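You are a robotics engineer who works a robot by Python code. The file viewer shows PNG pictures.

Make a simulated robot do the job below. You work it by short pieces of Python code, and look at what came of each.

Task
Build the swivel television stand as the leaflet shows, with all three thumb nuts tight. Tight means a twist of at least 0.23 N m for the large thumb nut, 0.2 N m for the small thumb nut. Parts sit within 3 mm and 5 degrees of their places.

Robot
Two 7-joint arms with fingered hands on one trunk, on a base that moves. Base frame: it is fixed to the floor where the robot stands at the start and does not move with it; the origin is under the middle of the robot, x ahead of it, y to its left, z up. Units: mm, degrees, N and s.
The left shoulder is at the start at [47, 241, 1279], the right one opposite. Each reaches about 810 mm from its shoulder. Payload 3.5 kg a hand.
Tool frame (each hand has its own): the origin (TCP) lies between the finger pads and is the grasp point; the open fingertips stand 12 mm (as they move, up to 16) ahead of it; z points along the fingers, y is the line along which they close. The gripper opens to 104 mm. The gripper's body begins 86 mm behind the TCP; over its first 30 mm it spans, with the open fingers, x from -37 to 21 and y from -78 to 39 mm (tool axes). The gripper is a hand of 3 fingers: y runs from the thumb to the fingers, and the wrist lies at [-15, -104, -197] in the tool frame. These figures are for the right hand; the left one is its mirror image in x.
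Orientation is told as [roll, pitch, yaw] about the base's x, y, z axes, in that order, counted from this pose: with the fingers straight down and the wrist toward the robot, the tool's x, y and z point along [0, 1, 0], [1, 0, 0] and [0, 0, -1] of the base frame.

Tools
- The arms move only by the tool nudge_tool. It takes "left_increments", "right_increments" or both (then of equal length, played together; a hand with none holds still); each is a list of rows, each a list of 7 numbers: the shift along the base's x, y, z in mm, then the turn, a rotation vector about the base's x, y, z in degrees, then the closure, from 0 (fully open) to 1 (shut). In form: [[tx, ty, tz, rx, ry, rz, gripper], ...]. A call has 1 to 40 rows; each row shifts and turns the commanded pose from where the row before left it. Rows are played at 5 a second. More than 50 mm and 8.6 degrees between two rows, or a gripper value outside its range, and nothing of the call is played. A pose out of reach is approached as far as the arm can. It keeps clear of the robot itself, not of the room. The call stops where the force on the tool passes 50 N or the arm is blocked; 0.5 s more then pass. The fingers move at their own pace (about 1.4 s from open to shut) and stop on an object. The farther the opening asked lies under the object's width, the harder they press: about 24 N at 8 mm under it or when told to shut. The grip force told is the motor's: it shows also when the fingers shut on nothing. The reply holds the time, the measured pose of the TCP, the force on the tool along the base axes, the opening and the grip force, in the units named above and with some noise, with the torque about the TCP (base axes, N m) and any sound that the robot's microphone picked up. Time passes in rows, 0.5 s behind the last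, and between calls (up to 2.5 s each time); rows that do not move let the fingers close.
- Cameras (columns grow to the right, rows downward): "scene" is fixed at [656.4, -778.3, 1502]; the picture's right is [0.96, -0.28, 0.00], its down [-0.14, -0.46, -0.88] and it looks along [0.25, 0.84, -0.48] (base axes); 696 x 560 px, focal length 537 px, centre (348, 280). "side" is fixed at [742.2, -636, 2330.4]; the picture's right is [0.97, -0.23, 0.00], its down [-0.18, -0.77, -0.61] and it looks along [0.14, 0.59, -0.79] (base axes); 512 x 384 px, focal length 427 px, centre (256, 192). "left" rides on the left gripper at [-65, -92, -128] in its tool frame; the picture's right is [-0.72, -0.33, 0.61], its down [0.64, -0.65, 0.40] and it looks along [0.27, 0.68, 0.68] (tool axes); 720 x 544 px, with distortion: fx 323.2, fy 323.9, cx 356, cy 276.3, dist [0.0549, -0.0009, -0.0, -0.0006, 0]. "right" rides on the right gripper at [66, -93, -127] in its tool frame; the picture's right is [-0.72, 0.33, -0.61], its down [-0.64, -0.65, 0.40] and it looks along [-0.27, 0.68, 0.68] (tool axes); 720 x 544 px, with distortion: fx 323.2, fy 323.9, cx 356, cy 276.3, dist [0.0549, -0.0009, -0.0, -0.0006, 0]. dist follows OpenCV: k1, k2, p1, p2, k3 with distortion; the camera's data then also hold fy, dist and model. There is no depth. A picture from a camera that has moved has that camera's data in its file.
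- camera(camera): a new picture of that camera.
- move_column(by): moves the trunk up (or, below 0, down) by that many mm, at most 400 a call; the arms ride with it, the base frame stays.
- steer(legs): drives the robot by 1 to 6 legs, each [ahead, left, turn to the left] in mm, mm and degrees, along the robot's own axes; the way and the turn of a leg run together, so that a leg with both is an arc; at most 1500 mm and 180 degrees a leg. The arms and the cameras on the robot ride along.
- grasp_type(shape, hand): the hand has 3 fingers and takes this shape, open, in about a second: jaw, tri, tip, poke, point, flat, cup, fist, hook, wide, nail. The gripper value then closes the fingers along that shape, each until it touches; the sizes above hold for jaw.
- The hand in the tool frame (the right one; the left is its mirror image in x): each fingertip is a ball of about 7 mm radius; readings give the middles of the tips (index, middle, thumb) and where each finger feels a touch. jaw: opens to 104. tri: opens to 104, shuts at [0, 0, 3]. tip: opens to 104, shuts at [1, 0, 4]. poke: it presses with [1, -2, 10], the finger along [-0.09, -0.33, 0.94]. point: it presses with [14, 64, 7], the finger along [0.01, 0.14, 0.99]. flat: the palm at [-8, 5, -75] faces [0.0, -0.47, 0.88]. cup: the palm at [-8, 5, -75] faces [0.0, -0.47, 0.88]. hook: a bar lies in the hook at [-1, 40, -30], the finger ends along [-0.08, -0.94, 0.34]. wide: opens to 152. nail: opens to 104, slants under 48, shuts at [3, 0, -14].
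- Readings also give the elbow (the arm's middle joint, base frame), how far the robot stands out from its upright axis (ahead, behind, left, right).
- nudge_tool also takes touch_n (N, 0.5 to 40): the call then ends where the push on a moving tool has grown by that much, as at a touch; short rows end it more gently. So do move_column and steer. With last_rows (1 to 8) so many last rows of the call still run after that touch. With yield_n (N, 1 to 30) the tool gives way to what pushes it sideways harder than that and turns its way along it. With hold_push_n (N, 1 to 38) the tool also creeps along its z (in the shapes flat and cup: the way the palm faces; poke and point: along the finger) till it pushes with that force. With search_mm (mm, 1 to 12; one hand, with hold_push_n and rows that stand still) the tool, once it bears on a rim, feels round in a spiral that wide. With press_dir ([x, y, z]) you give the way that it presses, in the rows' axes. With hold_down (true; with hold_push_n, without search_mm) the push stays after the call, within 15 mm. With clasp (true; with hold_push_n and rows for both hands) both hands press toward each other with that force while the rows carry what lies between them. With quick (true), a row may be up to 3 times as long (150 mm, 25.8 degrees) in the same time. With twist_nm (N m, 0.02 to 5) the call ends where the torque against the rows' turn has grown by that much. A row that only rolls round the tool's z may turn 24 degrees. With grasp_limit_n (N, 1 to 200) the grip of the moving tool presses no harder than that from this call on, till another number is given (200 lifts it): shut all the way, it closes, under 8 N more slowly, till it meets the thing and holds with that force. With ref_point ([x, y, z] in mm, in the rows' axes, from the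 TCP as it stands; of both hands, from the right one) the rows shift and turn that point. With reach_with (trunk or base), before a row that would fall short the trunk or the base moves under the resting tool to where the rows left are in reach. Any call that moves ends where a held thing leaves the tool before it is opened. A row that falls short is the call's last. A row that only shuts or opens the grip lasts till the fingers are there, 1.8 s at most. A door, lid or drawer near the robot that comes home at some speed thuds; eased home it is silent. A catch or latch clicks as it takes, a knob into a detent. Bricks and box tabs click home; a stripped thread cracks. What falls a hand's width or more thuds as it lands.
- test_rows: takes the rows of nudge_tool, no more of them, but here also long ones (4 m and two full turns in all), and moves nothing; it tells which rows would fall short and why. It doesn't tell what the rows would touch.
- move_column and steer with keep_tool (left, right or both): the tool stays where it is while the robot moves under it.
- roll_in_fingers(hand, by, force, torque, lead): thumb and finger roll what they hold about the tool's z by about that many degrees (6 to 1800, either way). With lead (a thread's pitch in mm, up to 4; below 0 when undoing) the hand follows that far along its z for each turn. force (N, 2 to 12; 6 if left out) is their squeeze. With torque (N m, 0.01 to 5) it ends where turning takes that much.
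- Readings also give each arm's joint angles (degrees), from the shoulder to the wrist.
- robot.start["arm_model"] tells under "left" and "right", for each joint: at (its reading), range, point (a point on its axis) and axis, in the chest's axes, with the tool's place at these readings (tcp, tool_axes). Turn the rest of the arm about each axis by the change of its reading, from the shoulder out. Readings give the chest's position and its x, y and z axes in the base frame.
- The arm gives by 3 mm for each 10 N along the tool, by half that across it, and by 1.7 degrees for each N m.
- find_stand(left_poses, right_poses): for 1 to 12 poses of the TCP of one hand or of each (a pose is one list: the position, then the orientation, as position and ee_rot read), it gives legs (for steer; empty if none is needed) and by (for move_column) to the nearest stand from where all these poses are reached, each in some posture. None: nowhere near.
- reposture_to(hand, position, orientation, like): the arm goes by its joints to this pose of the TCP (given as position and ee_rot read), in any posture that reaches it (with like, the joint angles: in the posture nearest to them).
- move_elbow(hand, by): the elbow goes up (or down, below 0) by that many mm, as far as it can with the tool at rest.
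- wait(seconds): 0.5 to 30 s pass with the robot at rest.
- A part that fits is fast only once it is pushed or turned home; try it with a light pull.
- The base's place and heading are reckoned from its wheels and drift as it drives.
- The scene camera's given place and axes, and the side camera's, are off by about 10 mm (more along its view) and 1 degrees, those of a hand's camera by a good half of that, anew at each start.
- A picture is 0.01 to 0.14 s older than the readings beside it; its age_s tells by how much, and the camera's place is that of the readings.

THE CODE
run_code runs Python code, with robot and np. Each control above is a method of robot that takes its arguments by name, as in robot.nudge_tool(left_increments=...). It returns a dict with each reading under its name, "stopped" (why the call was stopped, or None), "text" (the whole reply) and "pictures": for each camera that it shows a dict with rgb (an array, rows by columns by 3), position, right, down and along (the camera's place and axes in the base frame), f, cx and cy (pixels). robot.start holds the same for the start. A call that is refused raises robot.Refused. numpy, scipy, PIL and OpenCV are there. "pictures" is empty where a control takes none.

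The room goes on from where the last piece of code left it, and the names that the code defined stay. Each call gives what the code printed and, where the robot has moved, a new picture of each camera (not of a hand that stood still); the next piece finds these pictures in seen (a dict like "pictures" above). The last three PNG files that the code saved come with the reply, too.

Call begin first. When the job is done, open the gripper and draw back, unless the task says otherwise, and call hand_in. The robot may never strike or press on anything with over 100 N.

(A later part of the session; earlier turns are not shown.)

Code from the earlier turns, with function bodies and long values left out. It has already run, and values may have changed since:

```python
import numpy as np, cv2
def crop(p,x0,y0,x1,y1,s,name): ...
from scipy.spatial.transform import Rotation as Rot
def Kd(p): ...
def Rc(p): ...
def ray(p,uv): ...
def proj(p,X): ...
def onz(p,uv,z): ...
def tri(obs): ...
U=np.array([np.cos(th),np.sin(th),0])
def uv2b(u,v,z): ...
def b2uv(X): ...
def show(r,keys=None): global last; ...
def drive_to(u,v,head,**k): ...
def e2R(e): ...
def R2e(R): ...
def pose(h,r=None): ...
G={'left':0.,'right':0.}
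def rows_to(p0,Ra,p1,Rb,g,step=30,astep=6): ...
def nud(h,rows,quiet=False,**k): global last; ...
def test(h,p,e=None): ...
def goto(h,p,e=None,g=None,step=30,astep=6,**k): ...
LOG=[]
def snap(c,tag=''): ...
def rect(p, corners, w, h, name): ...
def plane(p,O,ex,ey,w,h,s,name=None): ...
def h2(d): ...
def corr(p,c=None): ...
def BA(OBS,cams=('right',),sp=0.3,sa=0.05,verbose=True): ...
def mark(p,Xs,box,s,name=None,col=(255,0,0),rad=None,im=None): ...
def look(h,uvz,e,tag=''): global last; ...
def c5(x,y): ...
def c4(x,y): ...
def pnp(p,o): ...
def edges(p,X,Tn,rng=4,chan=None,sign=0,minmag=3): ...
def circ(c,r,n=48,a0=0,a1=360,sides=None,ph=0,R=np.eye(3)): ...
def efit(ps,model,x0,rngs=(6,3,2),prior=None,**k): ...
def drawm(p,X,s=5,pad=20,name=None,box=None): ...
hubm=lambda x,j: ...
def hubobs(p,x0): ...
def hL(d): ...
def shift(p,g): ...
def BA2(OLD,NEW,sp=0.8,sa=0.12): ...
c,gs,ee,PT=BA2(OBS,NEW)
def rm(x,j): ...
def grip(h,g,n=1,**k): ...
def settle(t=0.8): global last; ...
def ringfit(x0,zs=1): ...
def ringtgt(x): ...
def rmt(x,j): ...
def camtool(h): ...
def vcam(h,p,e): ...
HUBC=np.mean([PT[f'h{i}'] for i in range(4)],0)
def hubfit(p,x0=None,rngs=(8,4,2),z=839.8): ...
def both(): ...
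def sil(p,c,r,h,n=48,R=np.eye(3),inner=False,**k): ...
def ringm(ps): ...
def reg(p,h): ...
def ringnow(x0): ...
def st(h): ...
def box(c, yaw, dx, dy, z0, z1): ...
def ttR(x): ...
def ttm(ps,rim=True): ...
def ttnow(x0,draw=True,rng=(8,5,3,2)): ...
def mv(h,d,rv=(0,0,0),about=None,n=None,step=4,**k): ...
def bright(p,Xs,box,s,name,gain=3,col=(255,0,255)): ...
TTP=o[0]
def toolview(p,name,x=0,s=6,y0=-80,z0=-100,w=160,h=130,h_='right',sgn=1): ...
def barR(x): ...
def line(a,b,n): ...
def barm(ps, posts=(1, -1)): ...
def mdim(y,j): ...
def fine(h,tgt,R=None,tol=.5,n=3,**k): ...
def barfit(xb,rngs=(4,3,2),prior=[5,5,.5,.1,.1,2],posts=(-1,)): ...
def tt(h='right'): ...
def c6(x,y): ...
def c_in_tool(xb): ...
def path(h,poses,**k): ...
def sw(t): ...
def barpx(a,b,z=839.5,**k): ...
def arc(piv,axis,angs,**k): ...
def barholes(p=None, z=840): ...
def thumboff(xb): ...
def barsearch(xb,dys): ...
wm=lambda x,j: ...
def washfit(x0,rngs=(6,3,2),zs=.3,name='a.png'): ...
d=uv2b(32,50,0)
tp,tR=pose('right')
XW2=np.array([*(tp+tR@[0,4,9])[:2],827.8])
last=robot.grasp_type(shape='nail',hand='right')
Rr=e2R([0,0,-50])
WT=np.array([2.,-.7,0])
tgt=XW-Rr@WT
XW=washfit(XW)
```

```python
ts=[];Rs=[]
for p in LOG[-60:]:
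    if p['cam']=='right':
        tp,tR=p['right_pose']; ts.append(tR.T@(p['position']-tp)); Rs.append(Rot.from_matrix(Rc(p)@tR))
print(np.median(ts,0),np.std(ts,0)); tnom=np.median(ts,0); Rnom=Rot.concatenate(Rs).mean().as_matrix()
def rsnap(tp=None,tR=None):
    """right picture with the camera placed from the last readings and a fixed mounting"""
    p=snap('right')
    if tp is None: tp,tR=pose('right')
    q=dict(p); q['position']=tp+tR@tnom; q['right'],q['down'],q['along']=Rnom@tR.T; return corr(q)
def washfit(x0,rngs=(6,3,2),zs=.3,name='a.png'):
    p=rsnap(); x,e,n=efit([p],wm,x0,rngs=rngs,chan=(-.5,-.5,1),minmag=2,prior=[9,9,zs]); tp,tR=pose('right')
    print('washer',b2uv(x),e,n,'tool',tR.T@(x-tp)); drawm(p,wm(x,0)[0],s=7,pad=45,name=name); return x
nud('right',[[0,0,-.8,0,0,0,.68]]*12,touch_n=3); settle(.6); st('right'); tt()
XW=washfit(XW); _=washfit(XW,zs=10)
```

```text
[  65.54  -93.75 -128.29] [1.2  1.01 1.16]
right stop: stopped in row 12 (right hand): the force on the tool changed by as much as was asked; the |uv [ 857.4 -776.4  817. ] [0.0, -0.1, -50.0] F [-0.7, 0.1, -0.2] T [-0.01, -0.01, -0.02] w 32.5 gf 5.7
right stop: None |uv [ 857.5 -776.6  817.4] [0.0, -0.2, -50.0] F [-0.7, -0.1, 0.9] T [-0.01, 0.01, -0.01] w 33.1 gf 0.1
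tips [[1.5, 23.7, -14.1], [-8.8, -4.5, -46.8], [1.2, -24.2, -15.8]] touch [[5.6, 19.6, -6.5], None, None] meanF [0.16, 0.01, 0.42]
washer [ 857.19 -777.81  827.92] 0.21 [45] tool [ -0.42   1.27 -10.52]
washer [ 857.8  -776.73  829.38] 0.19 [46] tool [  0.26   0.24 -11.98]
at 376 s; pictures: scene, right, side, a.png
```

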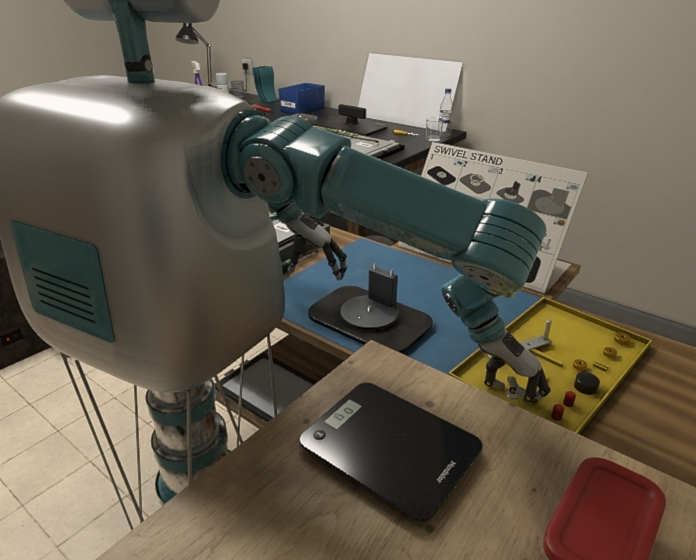

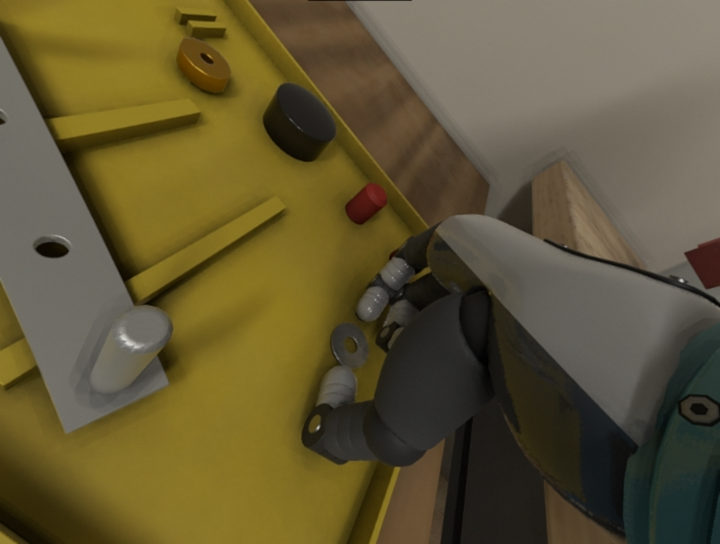

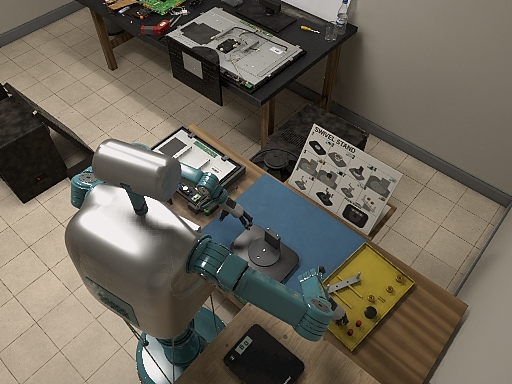

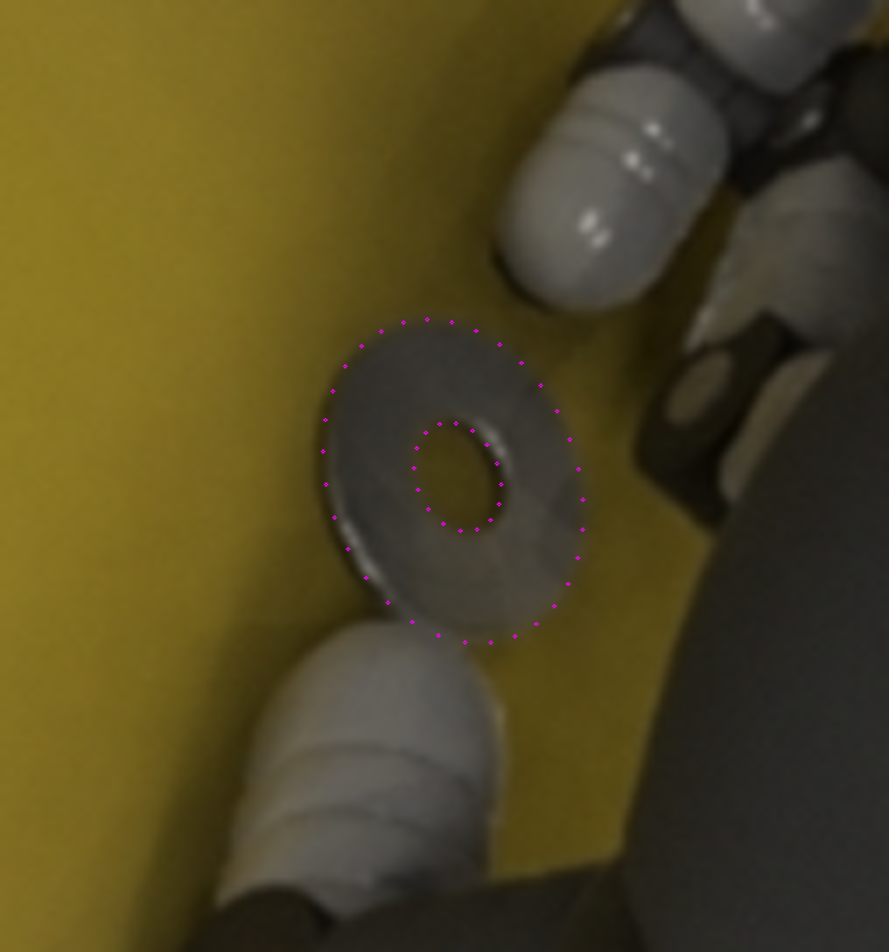

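```python
tp,tR=pose('right'); fine('right',tp+Rr@[-2.3,2,-2.5],Rr,tol=.4); XW=washfit(XW,name='b.png')
z=[[0,0,0,0,0,0,.68]]
nud('right',z*6,hold_push_n=3); tt()
nud('right',[[0,0,0,0,0,0,1]]*8,hold_push_n=3,grasp_limit_n=5); tt()
nud('right',[[0,0,8,0,0,0,1]]*3); settle(.8); st('right'); tt()
p=rsnap(); bright(p,[],(290,270,420,420),6,'a.png',gain=1.6);
```

```text
right stop: None |uv [ 856.1 -778.9  819.2] [0.2, 0.6, -49.8] F [0.9, 0.5, 0.2] T [0.02, 0.03, -0.05] w 33.5 gf 0.0
washer [ 857.94 -776.83  827.94] 0.19 [44] tool [ 2.01 -1.97 -8.71]
right stop: None |uv [ 854.8 -779.8  816.7] [0.2, 0.5, -49.9] F [0.1, -0.3, 2.5] T [-0.05, -0.06, -0.02] w 33.3 gf 0.1
tips [[1.5, 23.7, -14.1], [-8.8, -4.5, -46.8], [1.2, -24.2, -15.8]] touch [[6.5, 19.9, -6.5], None, None] meanF [-0.15, -0.41, 1.83]
right stop: None |uv [ 854.8 -779.4  816.9] [0.1, 0.6, -49.9] F [-0.4, -0.5, 3.2] T [0.02, 0.0, 0.0] w 16.6 gf 4.5
tips [[2.7, 15.1, -14.0], [-8.4, -2.8, -55.7], [2.7, -17.6, -15.1]] touch [[3.0, 11.4, -7.8], None, [3.0, -12.4, -7.9]] meanF [0.05, -0.33, 3.37]
right stop: None |uv [ 854.5 -778.3  839.9] [0.1, 0.6, -49.8] F [-0.8, -0.1, 0.2] T [0.0, 0.01, 0.02] w 16.4 gf 5.3
right stop: None |uv [ 854.4 -778.3  839.5] [0.1, 0.6, -49.8] F [0.0, 0.1, -0.6] T [0.0, 0.03, 0.0] w 16.4 gf 5.0
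tips [[2.9, 14.4, -13.1], [-9.1, -2.7, -56.6], [2.7, -17.6, -15.1]] touch [[2.2, 11.2, -7.4], None, [1.5, -12.3, -7.0]] meanF [-0.22, 0.34, -0.22]
at 385 s; pictures: scene, right, side, b.png, a.png
```

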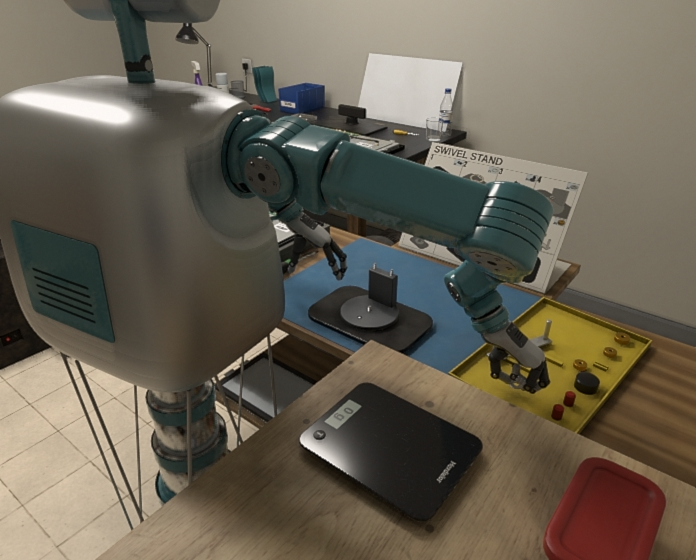

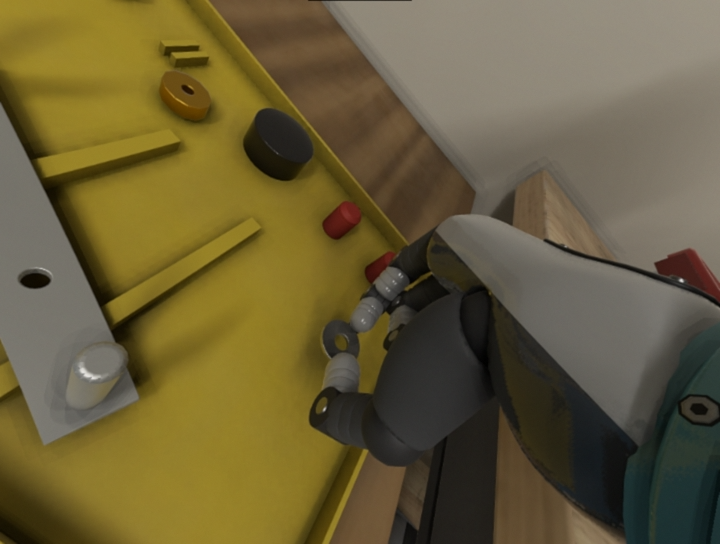

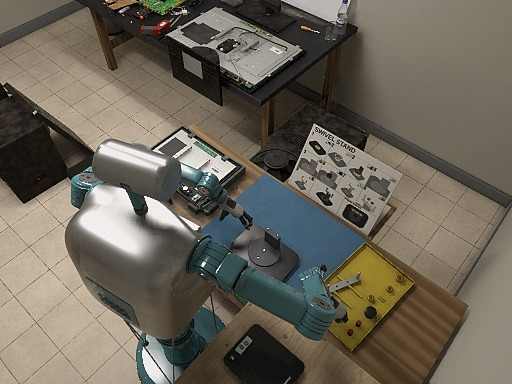

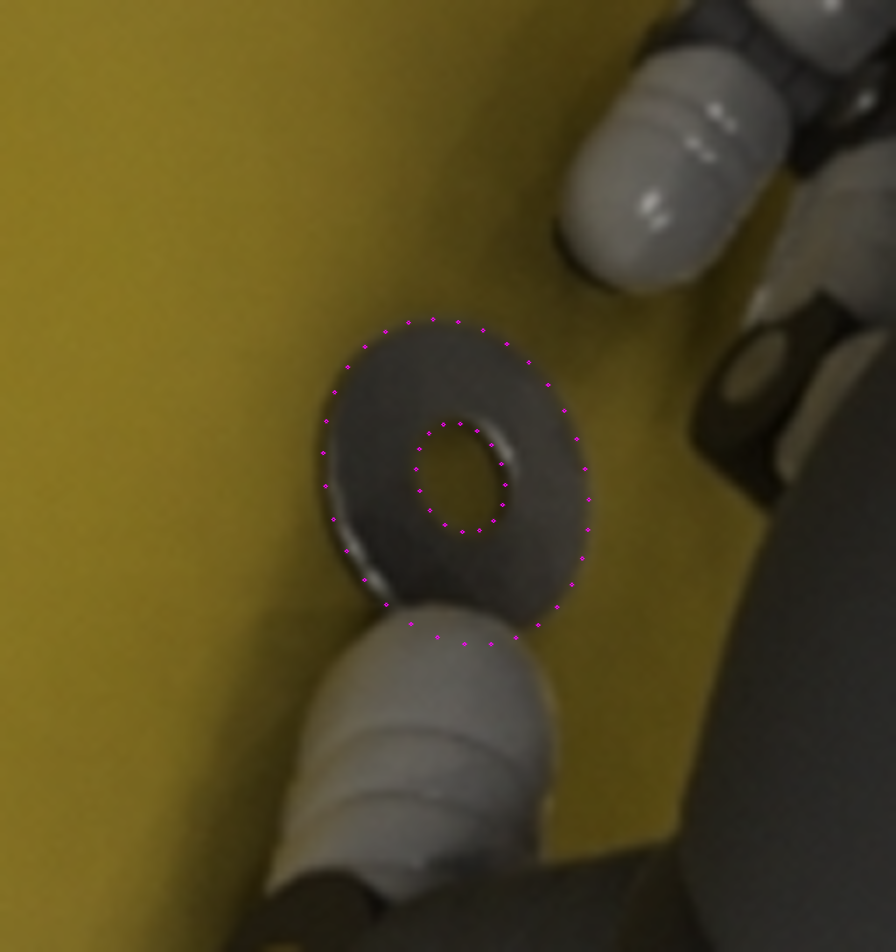

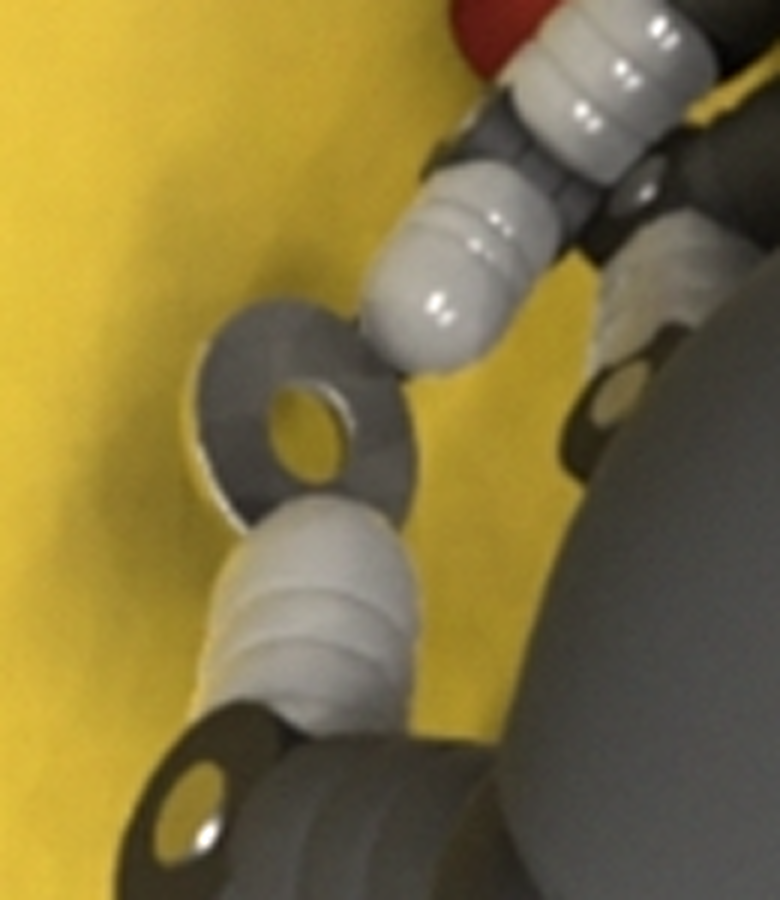

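```python
nud('right',[[0,0,12,0,0,0,1]]*10)
for t,e in [((862,-300,875),[0,0,30]),((870,-295,875),[0,0,15]),((870,-290,875),[0,0,0])]:
    q=vcam('left',uv2b(*t),e); print(t,e,proj(q,PT['stud']),b2uv(q['position']),test('left',uv2b(*t),e)['text'].split('\n')[0])
goto('right',uv2b(860,-640,975),[0,0,30],step=15,astep=5); goto('right',uv2b(860,-530,975),[0,0,90],step=15,astep=5); tt()
print(test('right',uv2b(890,-423,860),[0,0,126.9])['text'].split('\n')[0]); print(last['right_joint angles'])
```

```text
right stop: None |uv [ 853.8 -779.1  960.7] [0.1, 0.5, -49.8] F [-0.4, 0.2, -0.3] T [0.0, -0.02, 0.01] w 15.9 gf 5.3
(862, -300, 875) [0, 0, 30] [[519.54 147.72]] [ 772.99 -356.6   991.96] every row is in reach
(870, -295, 875) [0, 0, 15] [[478.3  140.64]] [ 769.38 -326.64  991.96] every row is in reach
(870, -290, 875) [0, 0, 0] [[427.83 143.07]] [ 764.62 -294.52  991.96] every row is in reach
right stop: None |uv [ 862.4 -639.2  974.9] [-0.2, -0.1, 30.0] F [-0.6, 0.1, -0.2] T [-0.04, -0.02, -0.01] w 16.6 gf 3.3
right stop: None |uv [ 859.6 -530.1  975.1] [0.3, 0.1, 89.5] F [0.2, 0.1, -0.2] T [-0.03, -0.02, 0.03] w 16.6 gf 3.0
tips [[3.4, 15.1, -13.9], [-8.8, -3.6, -54.0], [1.5, -17.0, -15.3]] touch [[2.7, 9.7, -8.2], None, [3.7, -11.7, -7.5]] meanF None
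every row is in reach
[-16.0, 119.0, -24.7, 134.3, 6.7, -3.6, 75.9]
at 394 s; pictures: scene, right, side
```

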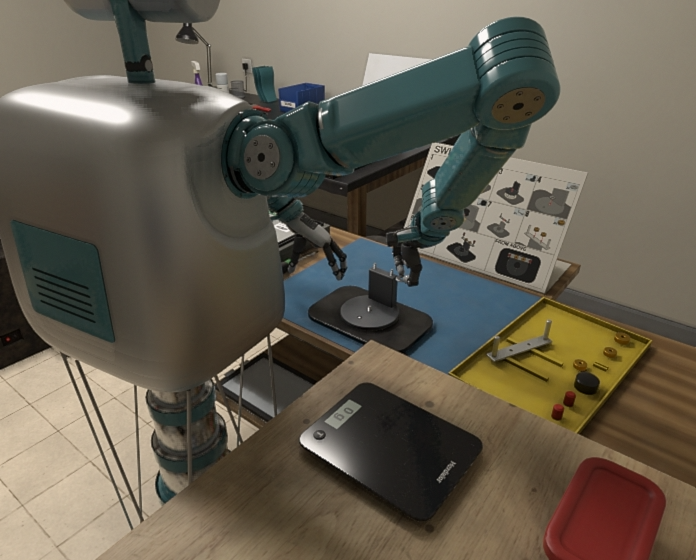

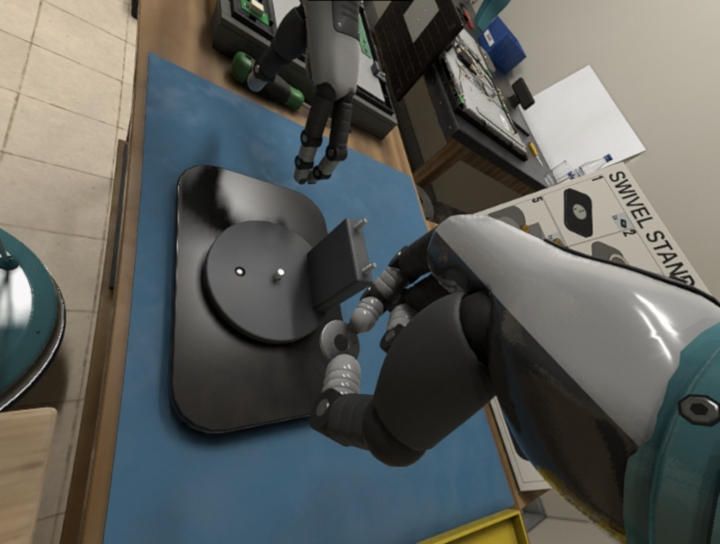

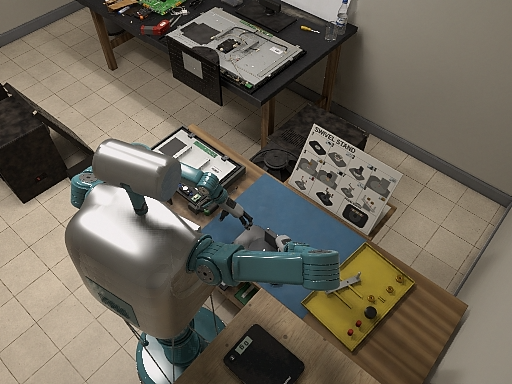

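```python
goto('left',uv2b(864,-292,878),[0,0,25],step=15); settle(.8)
def mount(h,n=40):
    ts=[];Rs=[]
    for p in [p for p in LOG if p['cam']==h][-n:]:
        tp,tR=p[h+'_pose']; ts.append(tR.T@(p['position']-tp)); Rs.append(Rot.from_matrix(Rc(p)@tR))
    return np.median(ts,0),Rot.concatenate(Rs).mean().as_matrix(),np.std(ts,0)
ML=mount('left'); print(ML[0],ML[2])
def lsnap():
    p=snap('left'); tp,tR=pose('left'); q=dict(p); q['position']=tp+tR@ML[0]; q['right'],q['down'],q['along']=ML[1]@tR.T; return corr(q)
def ttfit(p,x0=None):
    x0=TTP if x0 is None else x0
    x,e,n=efit([p],ttm([p]),x0,rngs=(6,4,3,2),chan=(.33,.33,.33),minmag=1.5,prior=[20,20,.3,.1,.1,2]); print(p['cam'],'tt',b2uv(x[:3]),x[3:],e,n); return x
TTP[3:5]=0; TTP[2]=851.3
pl=lsnap(); xl=ttfit(pl); drawm(pl,np.r_[ttm([pl])(xl,0)[0],circ([*xl[:2],860],3.5,12)[0]],s=5,name='a.png')
Rr=e2R([0,0,126.9]); WT=np.array([2.5,-1,-8.5]); tgt=HUBC-Rr@WT
goto('right',uv2b(872,-440,965),Rr,step=15,astep=4); goto('right',[*(tgt[:2]-U[:2]*5),900],Rr,step=12,touch_n=5); settle(.8); print(last['right_joint angles']); tt()
```

```text
left stop: None |uv [ 863.2 -291.   877.7] [-0.1, -0.1, 25.1] F [-0.6, -0.1, -0.1] T [0.0, 0.03, -0.03] w 103.7 gf 0.1
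[ -64.82  -92.64 -127.61] [0.33 0.37 0.86]
left tt [ 888.7  -421.46  852.06] [ 0.01 -0.02 35.75] 0.34 [82]
right stop: None |uv [ 871.9 -438.4  964.3] [-0.3, 0.1, 127.3] F [-0.1, -0.2, -0.3] T [-0.02, 0.02, -0.02] w 16.6 gf 3.0
right stop: None |uv [ 886.2 -424.1  899.3] [0.1, -0.2, 127.1] F [0.2, 0.6, 0.0] T [-0.02, 0.02, 0.05] w 16.6 gf 2.5
[-64.7, 134.1, 20.3, 113.1, -2.6, 11.1, 69.5]
tips [[3.4, 15.1, -13.9], [-8.8, -3.6, -54.0], [1.5, -17.0, -15.3]] touch [[2.9, 9.6, -8.7], None, [3.7, -12.2, -8.1]] meanF [-0.02, 0.36, 0.12]
at 403 s; pictures: scene, right, left, side, a.png
```

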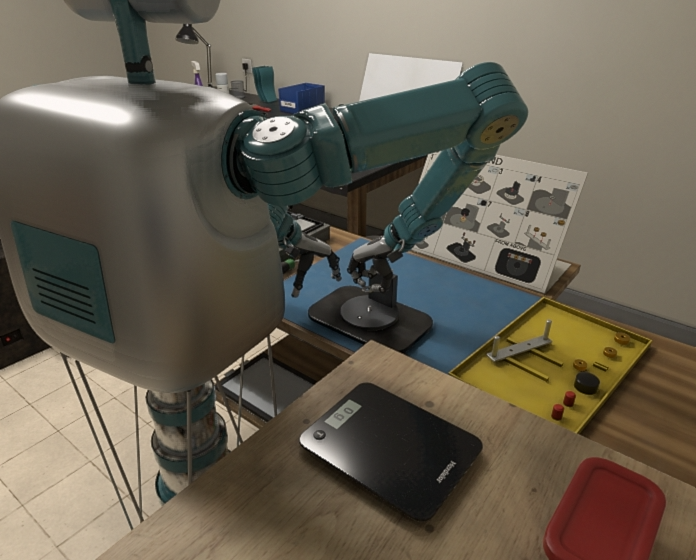

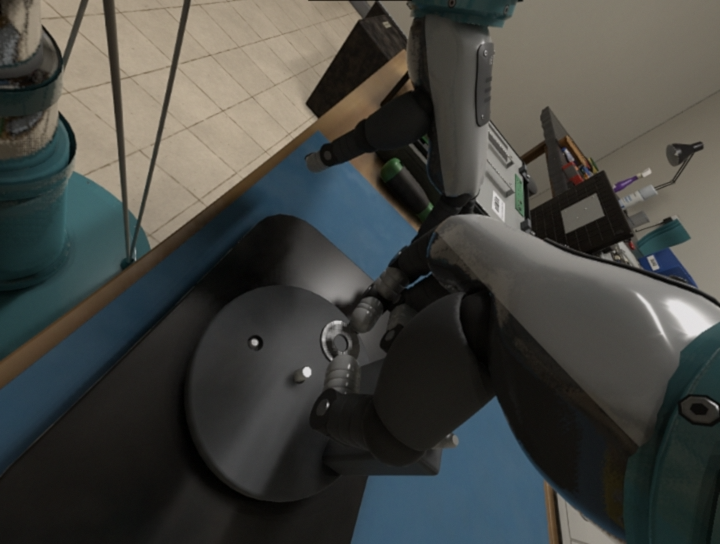

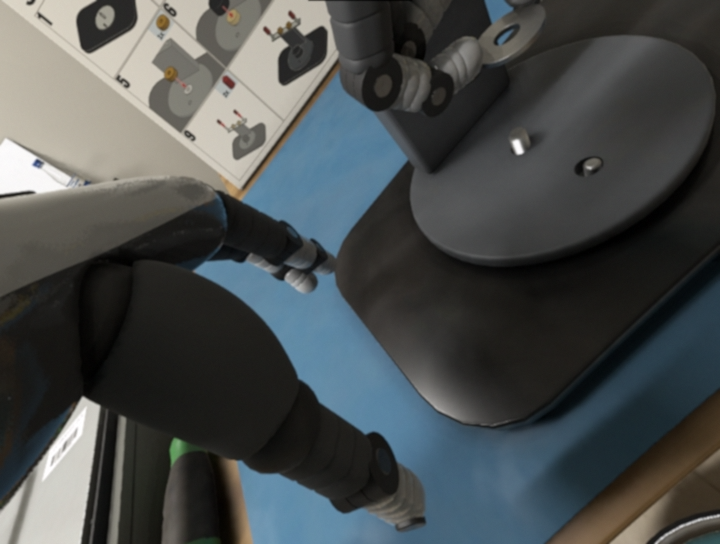

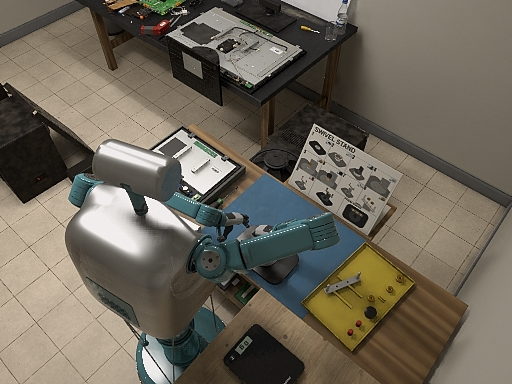

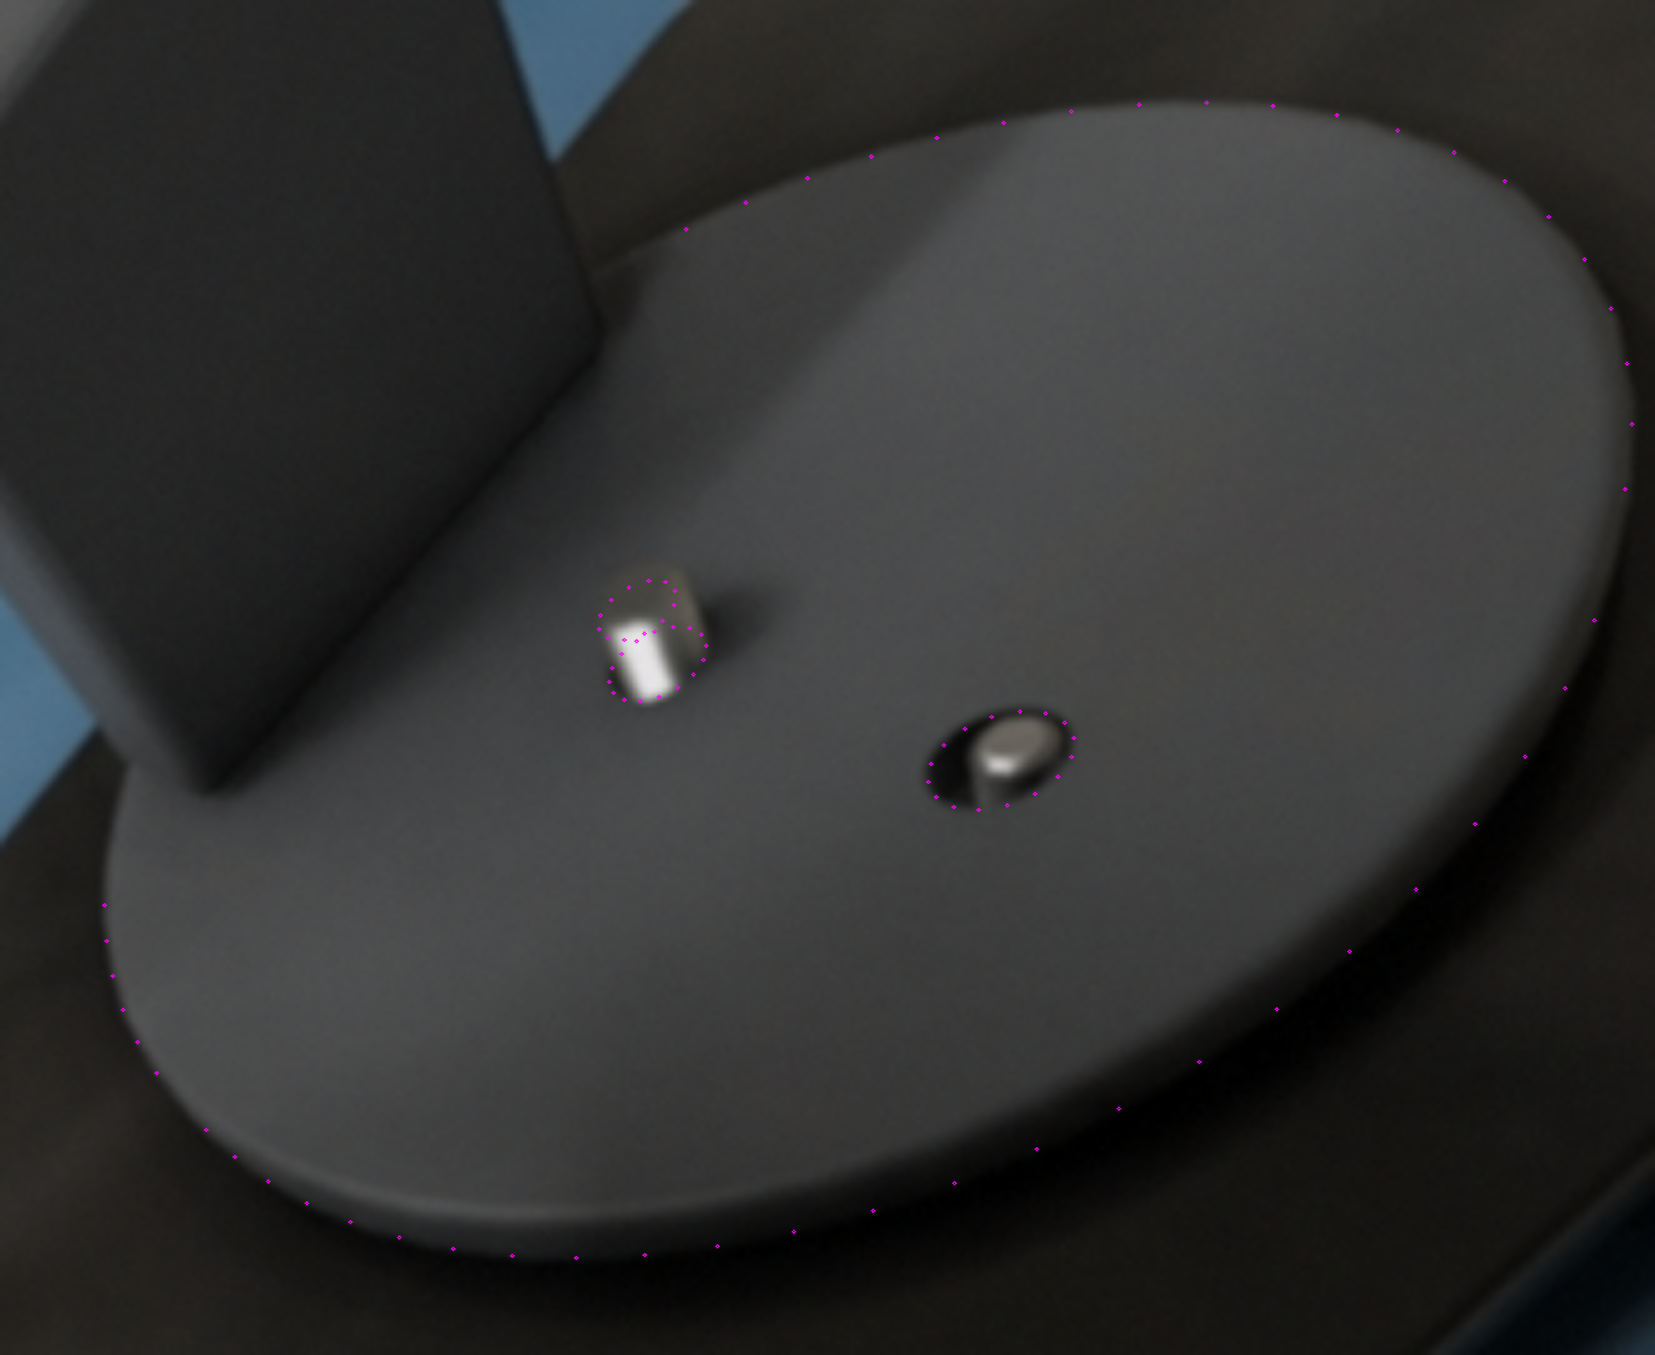

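```python
print(test('right',[*tgt[:2],842],Rr)['text'].split('\n')[0])
goto('right',[*tgt[:2],862],Rr,step=5,touch_n=4); settle(.8); print(last['right_joint angles']); tt()
pr=rsnap(); pl=lsnap()
bright(pr,[],(300,310,380,390),10,'a.png',gain=1.8); bright(pl,[],(480,85,560,165),10,'b.png',gain=1.8);
```

```text
right hand would fall short: row 1, 2 (row 1: joint 1, 2 at its end (1 is at the shoulder); short by 4.0 mm and 0.0 degrees; another posture of the arm reaches the last pose; with reach_with the robot looks for a place from which the rows are in reach)
right stop: None |uv [ 891.1 -421.9  874.7] [-0.1, 0.1, 126.6] F [0.0, 0.4, -0.4] T [0.0, 0.02, 0.0] w 16.6 gf 2.9
[-67.6, 146.4, 11.5, 108.4, 57.3, 16.9, 15.4]
tips [[3.4, 15.1, -13.9], [-8.8, -3.6, -54.0], [1.5, -17.0, -15.3]] touch [[3.4, 10.1, -7.5], None, [4.0, -11.9, -8.7]] meanF [-0.05, 0.15, 0.04]
at 406 s; pictures: scene, right, side, a.png, b.png
```

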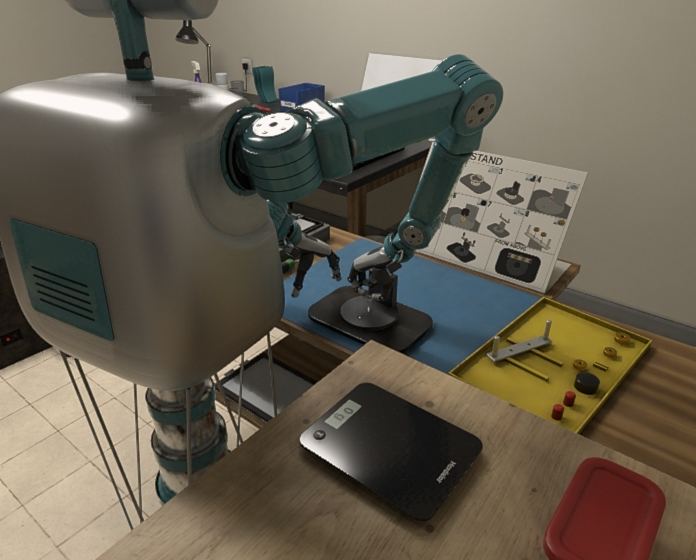

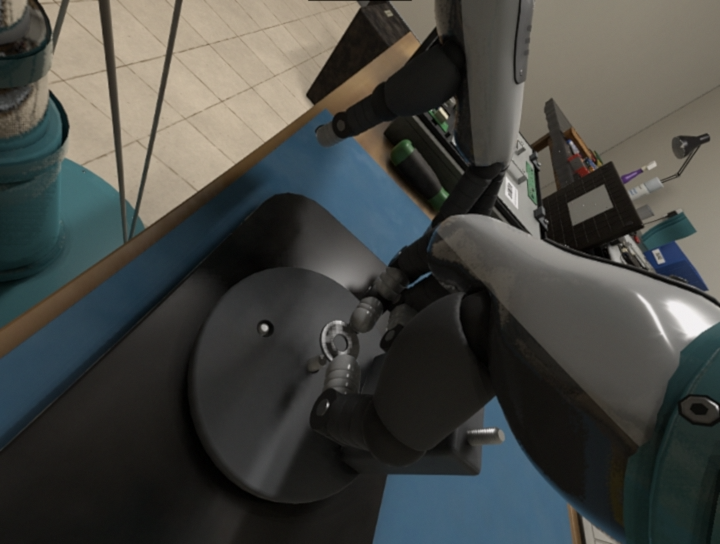

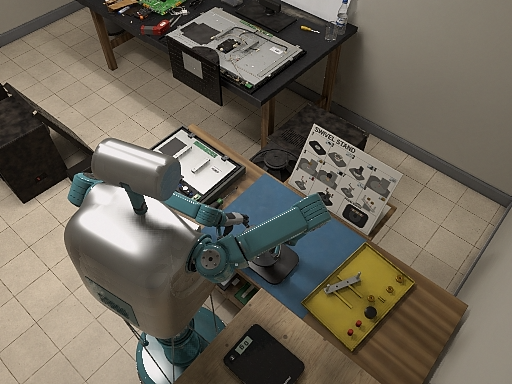

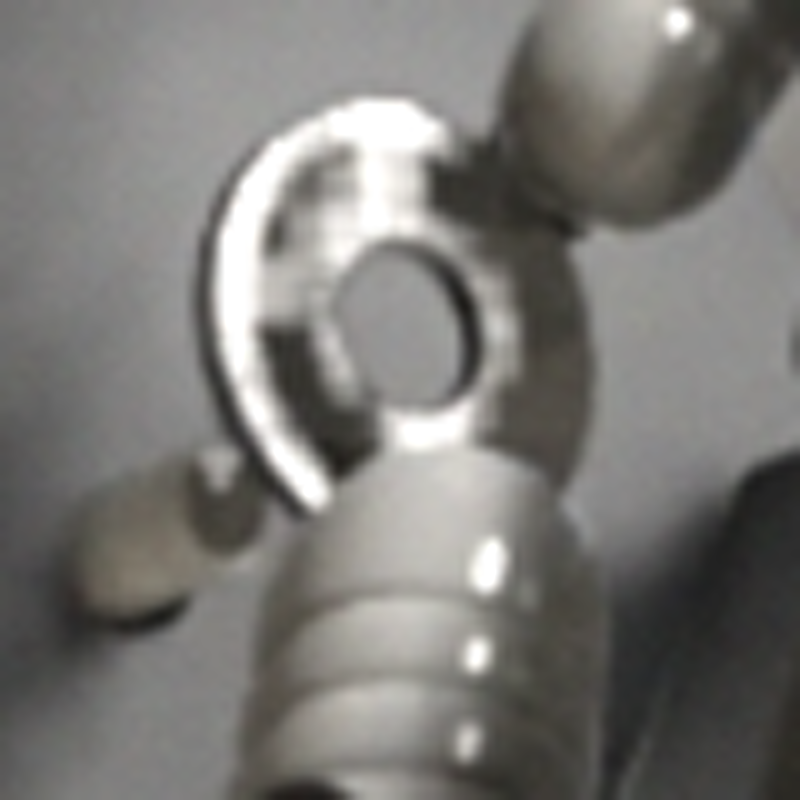

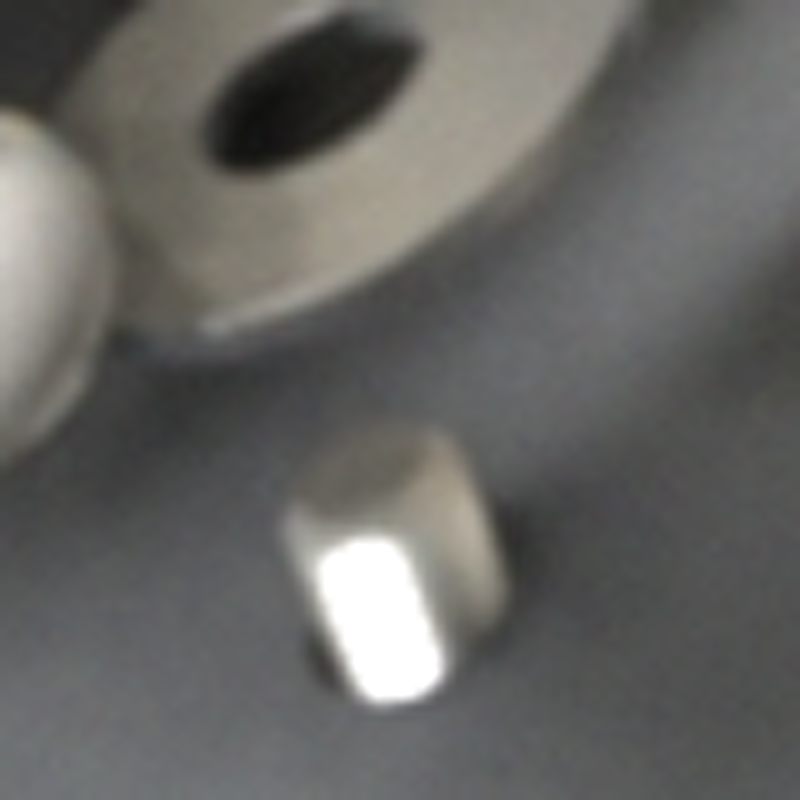

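```python
goto('right',uv2b(880,-430,965),Rr,step=12); goto('right',uv2b(880,-580,1000),[0,0,80],step=15,astep=4); print(last['right_joint angles']); tt()
last=robot.reposture_to(hand='right',position=[float(a) for a in uv2b(930,-580,990)],orientation=[0,0,80],like=[50,60,-70,110,60,-40,0]); st('right'); print(b2uv(last['right_elbow']),last['right_joint angles']); tt()
tp,tR=pose('right'); rows=rows_to(tp,tR,uv2b(875,-440,965),Rr,1,15,4); rows+=rows_to(uv2b(875,-440,965),Rr,np.array([*tgt[:2],842]),Rr,1,15,4)
print(robot.test_rows(right_increments=rows)['text'].split('\n')[0])
```

```text
right stop: None |uv [ 880.  -430.6  966.5] [0.1, 0.3, 127.0] F [-0.3, -0.4, -0.1] T [-0.01, -0.01, 0.01] w 16.6 gf 2.8
right stop: None |uv [ 878.  -579.8  999.1] [0.1, -0.4, 80.1] F [0.4, 0.0, 0.5] T [0.04, -0.03, 0.03] w 16.6 gf 2.8
[-3.3, 122.6, -37.2, 130.6, 45.5, 2.3, 43.3]
tips [[3.4, 15.1, -13.9], [-8.8, -3.6, -54.0], [3.3, -17.3, -14.7]] touch [[3.0, 10.0, -8.4], None, [2.1, -12.9, -7.3]] meanF None
Traceback (most recent call last):
  File "code82", line 3, in <module>
    last=robot.reposture_to(hand='right',position=[float(a) for a in uv2b(930,-580,990)],orientation=[0,0,80],like=[50,60,-70,110,60,-40,0]); st('right'); print(b2uv(last['right_elbow']),last['right_joint angles']); tt()
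Refused: it found no way there; nothing moved
at 411 s; pictures: scene, right, side
```

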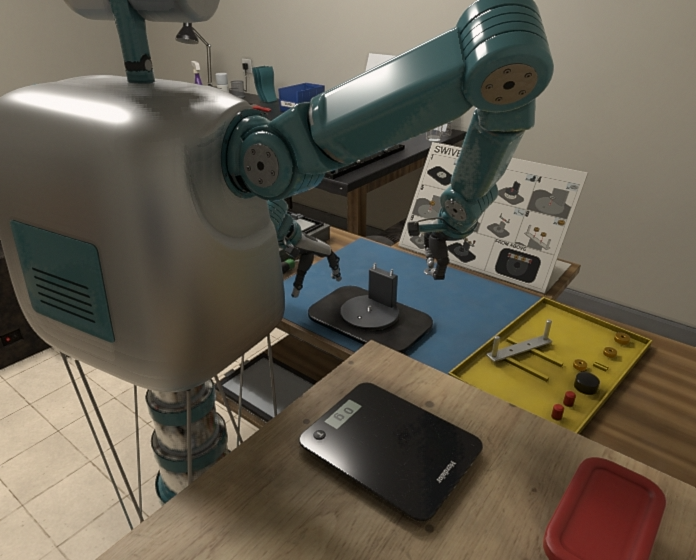

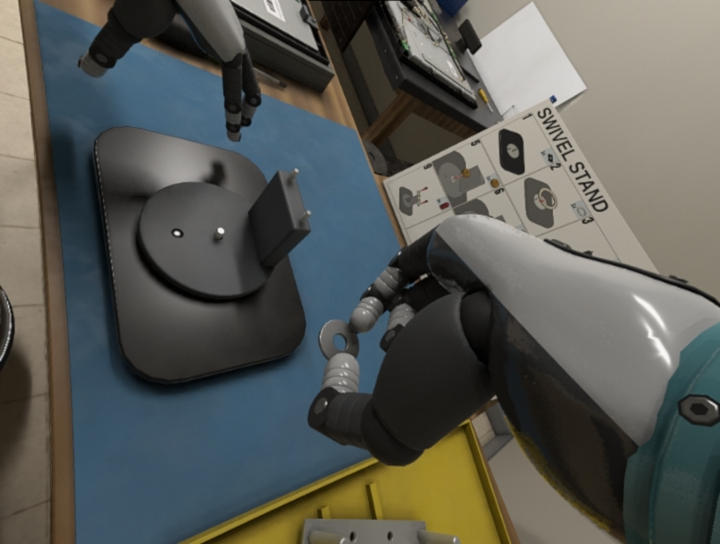

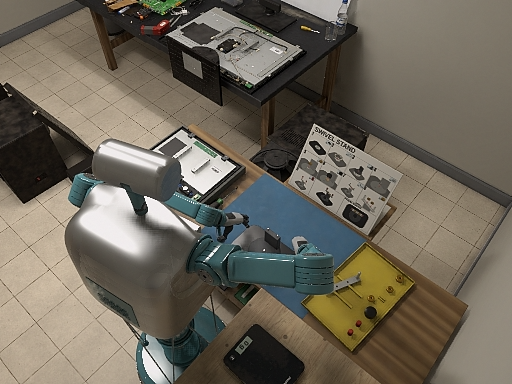

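```python
goto('right',uv2b(935,-575,985),[0,0,80],step=15,astep=4); print(b2uv(last['right_elbow']),last['right_joint angles'])
for i in range(4):
    last=robot.move_elbow(hand='right',by=-70); print(last['stopped'],b2uv(last['right_position']),b2uv(last['right_elbow']),last['right_joint angles'],last['right_grip_width'])
    if last['right_joint angles'][2]<-120 or last['right_elbow'][2]<1170: break
tt()
```

```text
right stop: None |uv [ 936.2 -576.7  985.7] [-0.2, 0.2, 79.8] F [-0.2, -0.2, 0.5] T [0.0, 0.02, 0.02] w 16.5 gf 2.9
[ 727.22 -730.82 1413.4 ] [-23.1, 125.0, -18.7, 119.6, 47.9, 5.0, 47.9]
None [ 936.14 -576.31  985.6 ] [ 693.95 -771.17 1362.6 ] [-12.9, 110.8, -17.8, 119.7, -78.0, 12.9, 166.1] 16.5
None [ 936.24 -576.51  985.9 ] [ 656.02 -795.65 1295.  ] [22.9, 95.9, -42.0, 119.7, -91.0, 30.4, 170.5] 16.5
None [ 935.39 -576.15  983.9 ] [ 638.7  -797.54 1246.7 ] [120.6, 96.1, -132.3, 120.3, -94.7, 41.0, 169.6] 15.9
tips [[3.0, 14.3, -12.9], [-8.3, -4.0, -53.1], [2.8, -17.1, -15.6]] touch [[2.6, 9.5, -7.0], None, [5.4, -13.0, -8.3]] meanF None
at 419 s; pictures: scene, right, side
```

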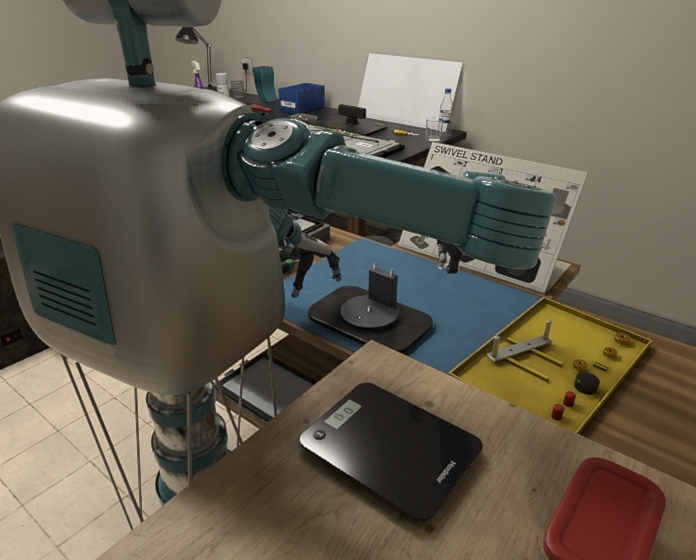

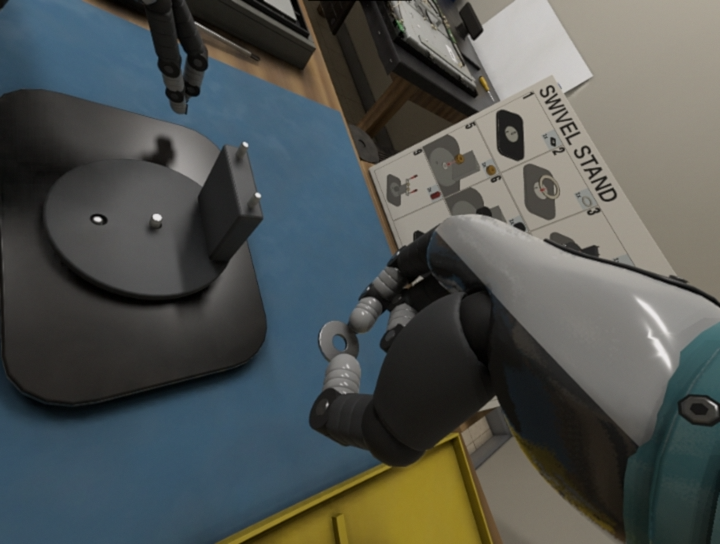

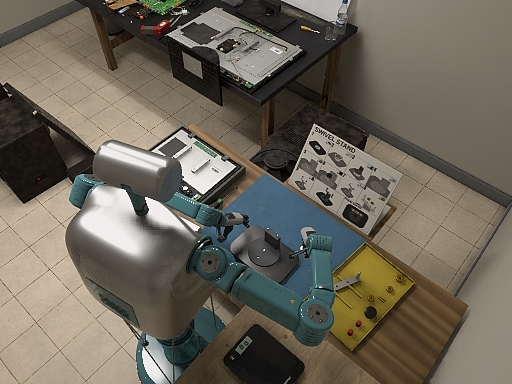

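```python
def J(): print('elbow',b2uv(last['right_elbow']).round(),last['right_joint angles'])
goto('right',uv2b(985,-545,985),[0,0,84],step=8,astep=4); J()
if last['right_joint angles'][1]<88:
    last=robot.move_elbow(hand='right',by=-40); J()
def testpath(h,ws):
    tp,tR=pose(h); rows=[]
    for p_,e in ws:
        R_p=e2R(e) if np.ndim(e)==1 else e; rows+=rows_to(tp,tR,np.array(p_),R_p,G[h],25,6); tp,tR=np.array(p_),R_p
    print(robot.test_rows(**{h+'_increments':rows})['text'].split('\n')[0])
testpath('right',[(uv2b(880,-440,965),Rr),([*tgt[:2],842],Rr)]); tt()
```

```text
right stop: None |uv [ 985.5 -544.7  985.5] [0.1, -0.2, 83.9] F [-0.5, 0.4, -0.3] T [0.0, -0.04, -0.04] w 15.6 gf 3.2
elbow [ 706. -778. 1278.] [112.4, 81.1, -127.9, 110.3, -85.4, 33.6, 165.9]
elbow [ 695. -780. 1244.] [60.3, 82.7, -70.0, 110.7, -90.5, 42.0, 166.4]
every row is in reach
tips [[3.0, 14.3, -12.9], [-8.4, -3.3, -55.1], [2.8, -17.3, -14.9]] touch [[3.8, 8.9, -6.8], None, [2.2, -12.7, -7.3]] meanF None
at 426 s; pictures: scene, right, side
```

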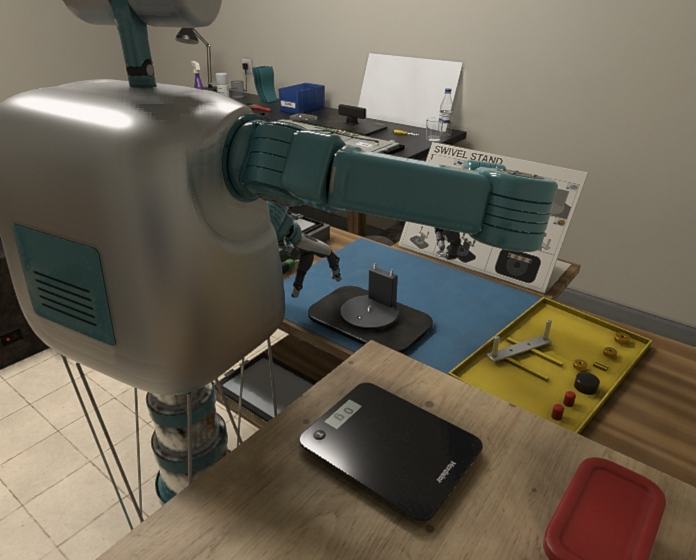

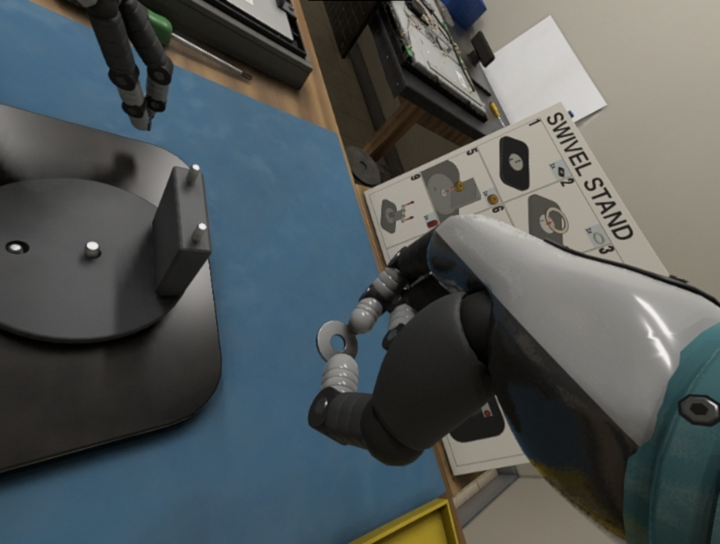

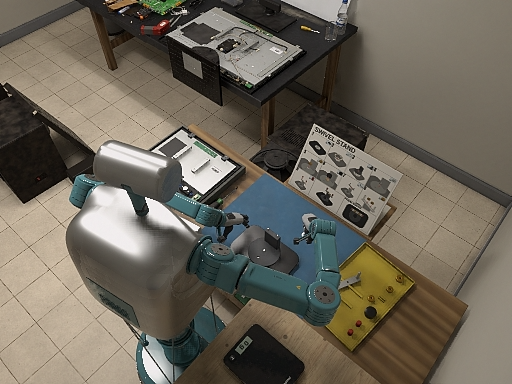

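```python
goto('right',uv2b(885,-440,965),Rr,step=15,astep=4); J()
WT=np.array([4.5,-1.5,-8.5]); tgt=HUBC-Rr@WT
goto('right',[*tgt[:2],900],Rr,step=12); goto('right',[*tgt[:2],860],Rr,step=6,touch_n=4); settle(.8); J(); tt()
pr=rsnap(); pl=lsnap()
bright(pr,[],(300,310,380,390),10,'a.png',gain=1.8); bright(pl,[],(480,85,560,165),10,'b.png',gain=1.8);
```

```text
right stop: None |uv [ 886.1 -438.6  966.3] [-0.1, -0.1, 126.8] F [0.0, 0.5, -0.2] T [-0.05, -0.02, 0.01] w 14.6 gf 4.8
elbow [ 728. -760. 1216.] [57.3, 72.6, -71.1, 119.5, -82.3, 51.5, 135.5]
right stop: None |uv [ 895.1 -422.   900.5] [0.1, -0.1, 127.4] F [-1.1, 0.4, -0.4] T [-0.03, -0.01, -0.01] w 14.7 gf 5.2
right stop: None |uv [ 893.8 -420.9  859.5] [0.0, -0.1, 126.8] F [-1.1, -0.8, -0.2] T [-0.03, -0.02, 0.0] w 14.7 gf 4.8
elbow [ 748. -726. 1167.] [50.1, 62.0, -78.1, 105.8, -87.6, 41.5, 128.5]
tips [[3.0, 14.3, -12.9], [-8.4, -3.0, -56.9], [2.0, -16.6, -14.5]] touch [[4.7, 9.6, -6.8], None, [3.9, -11.9, -6.8]] meanF [0.0, 0.04, -0.07]
at 433 s; pictures: scene, right, side, a.png, b.png
```

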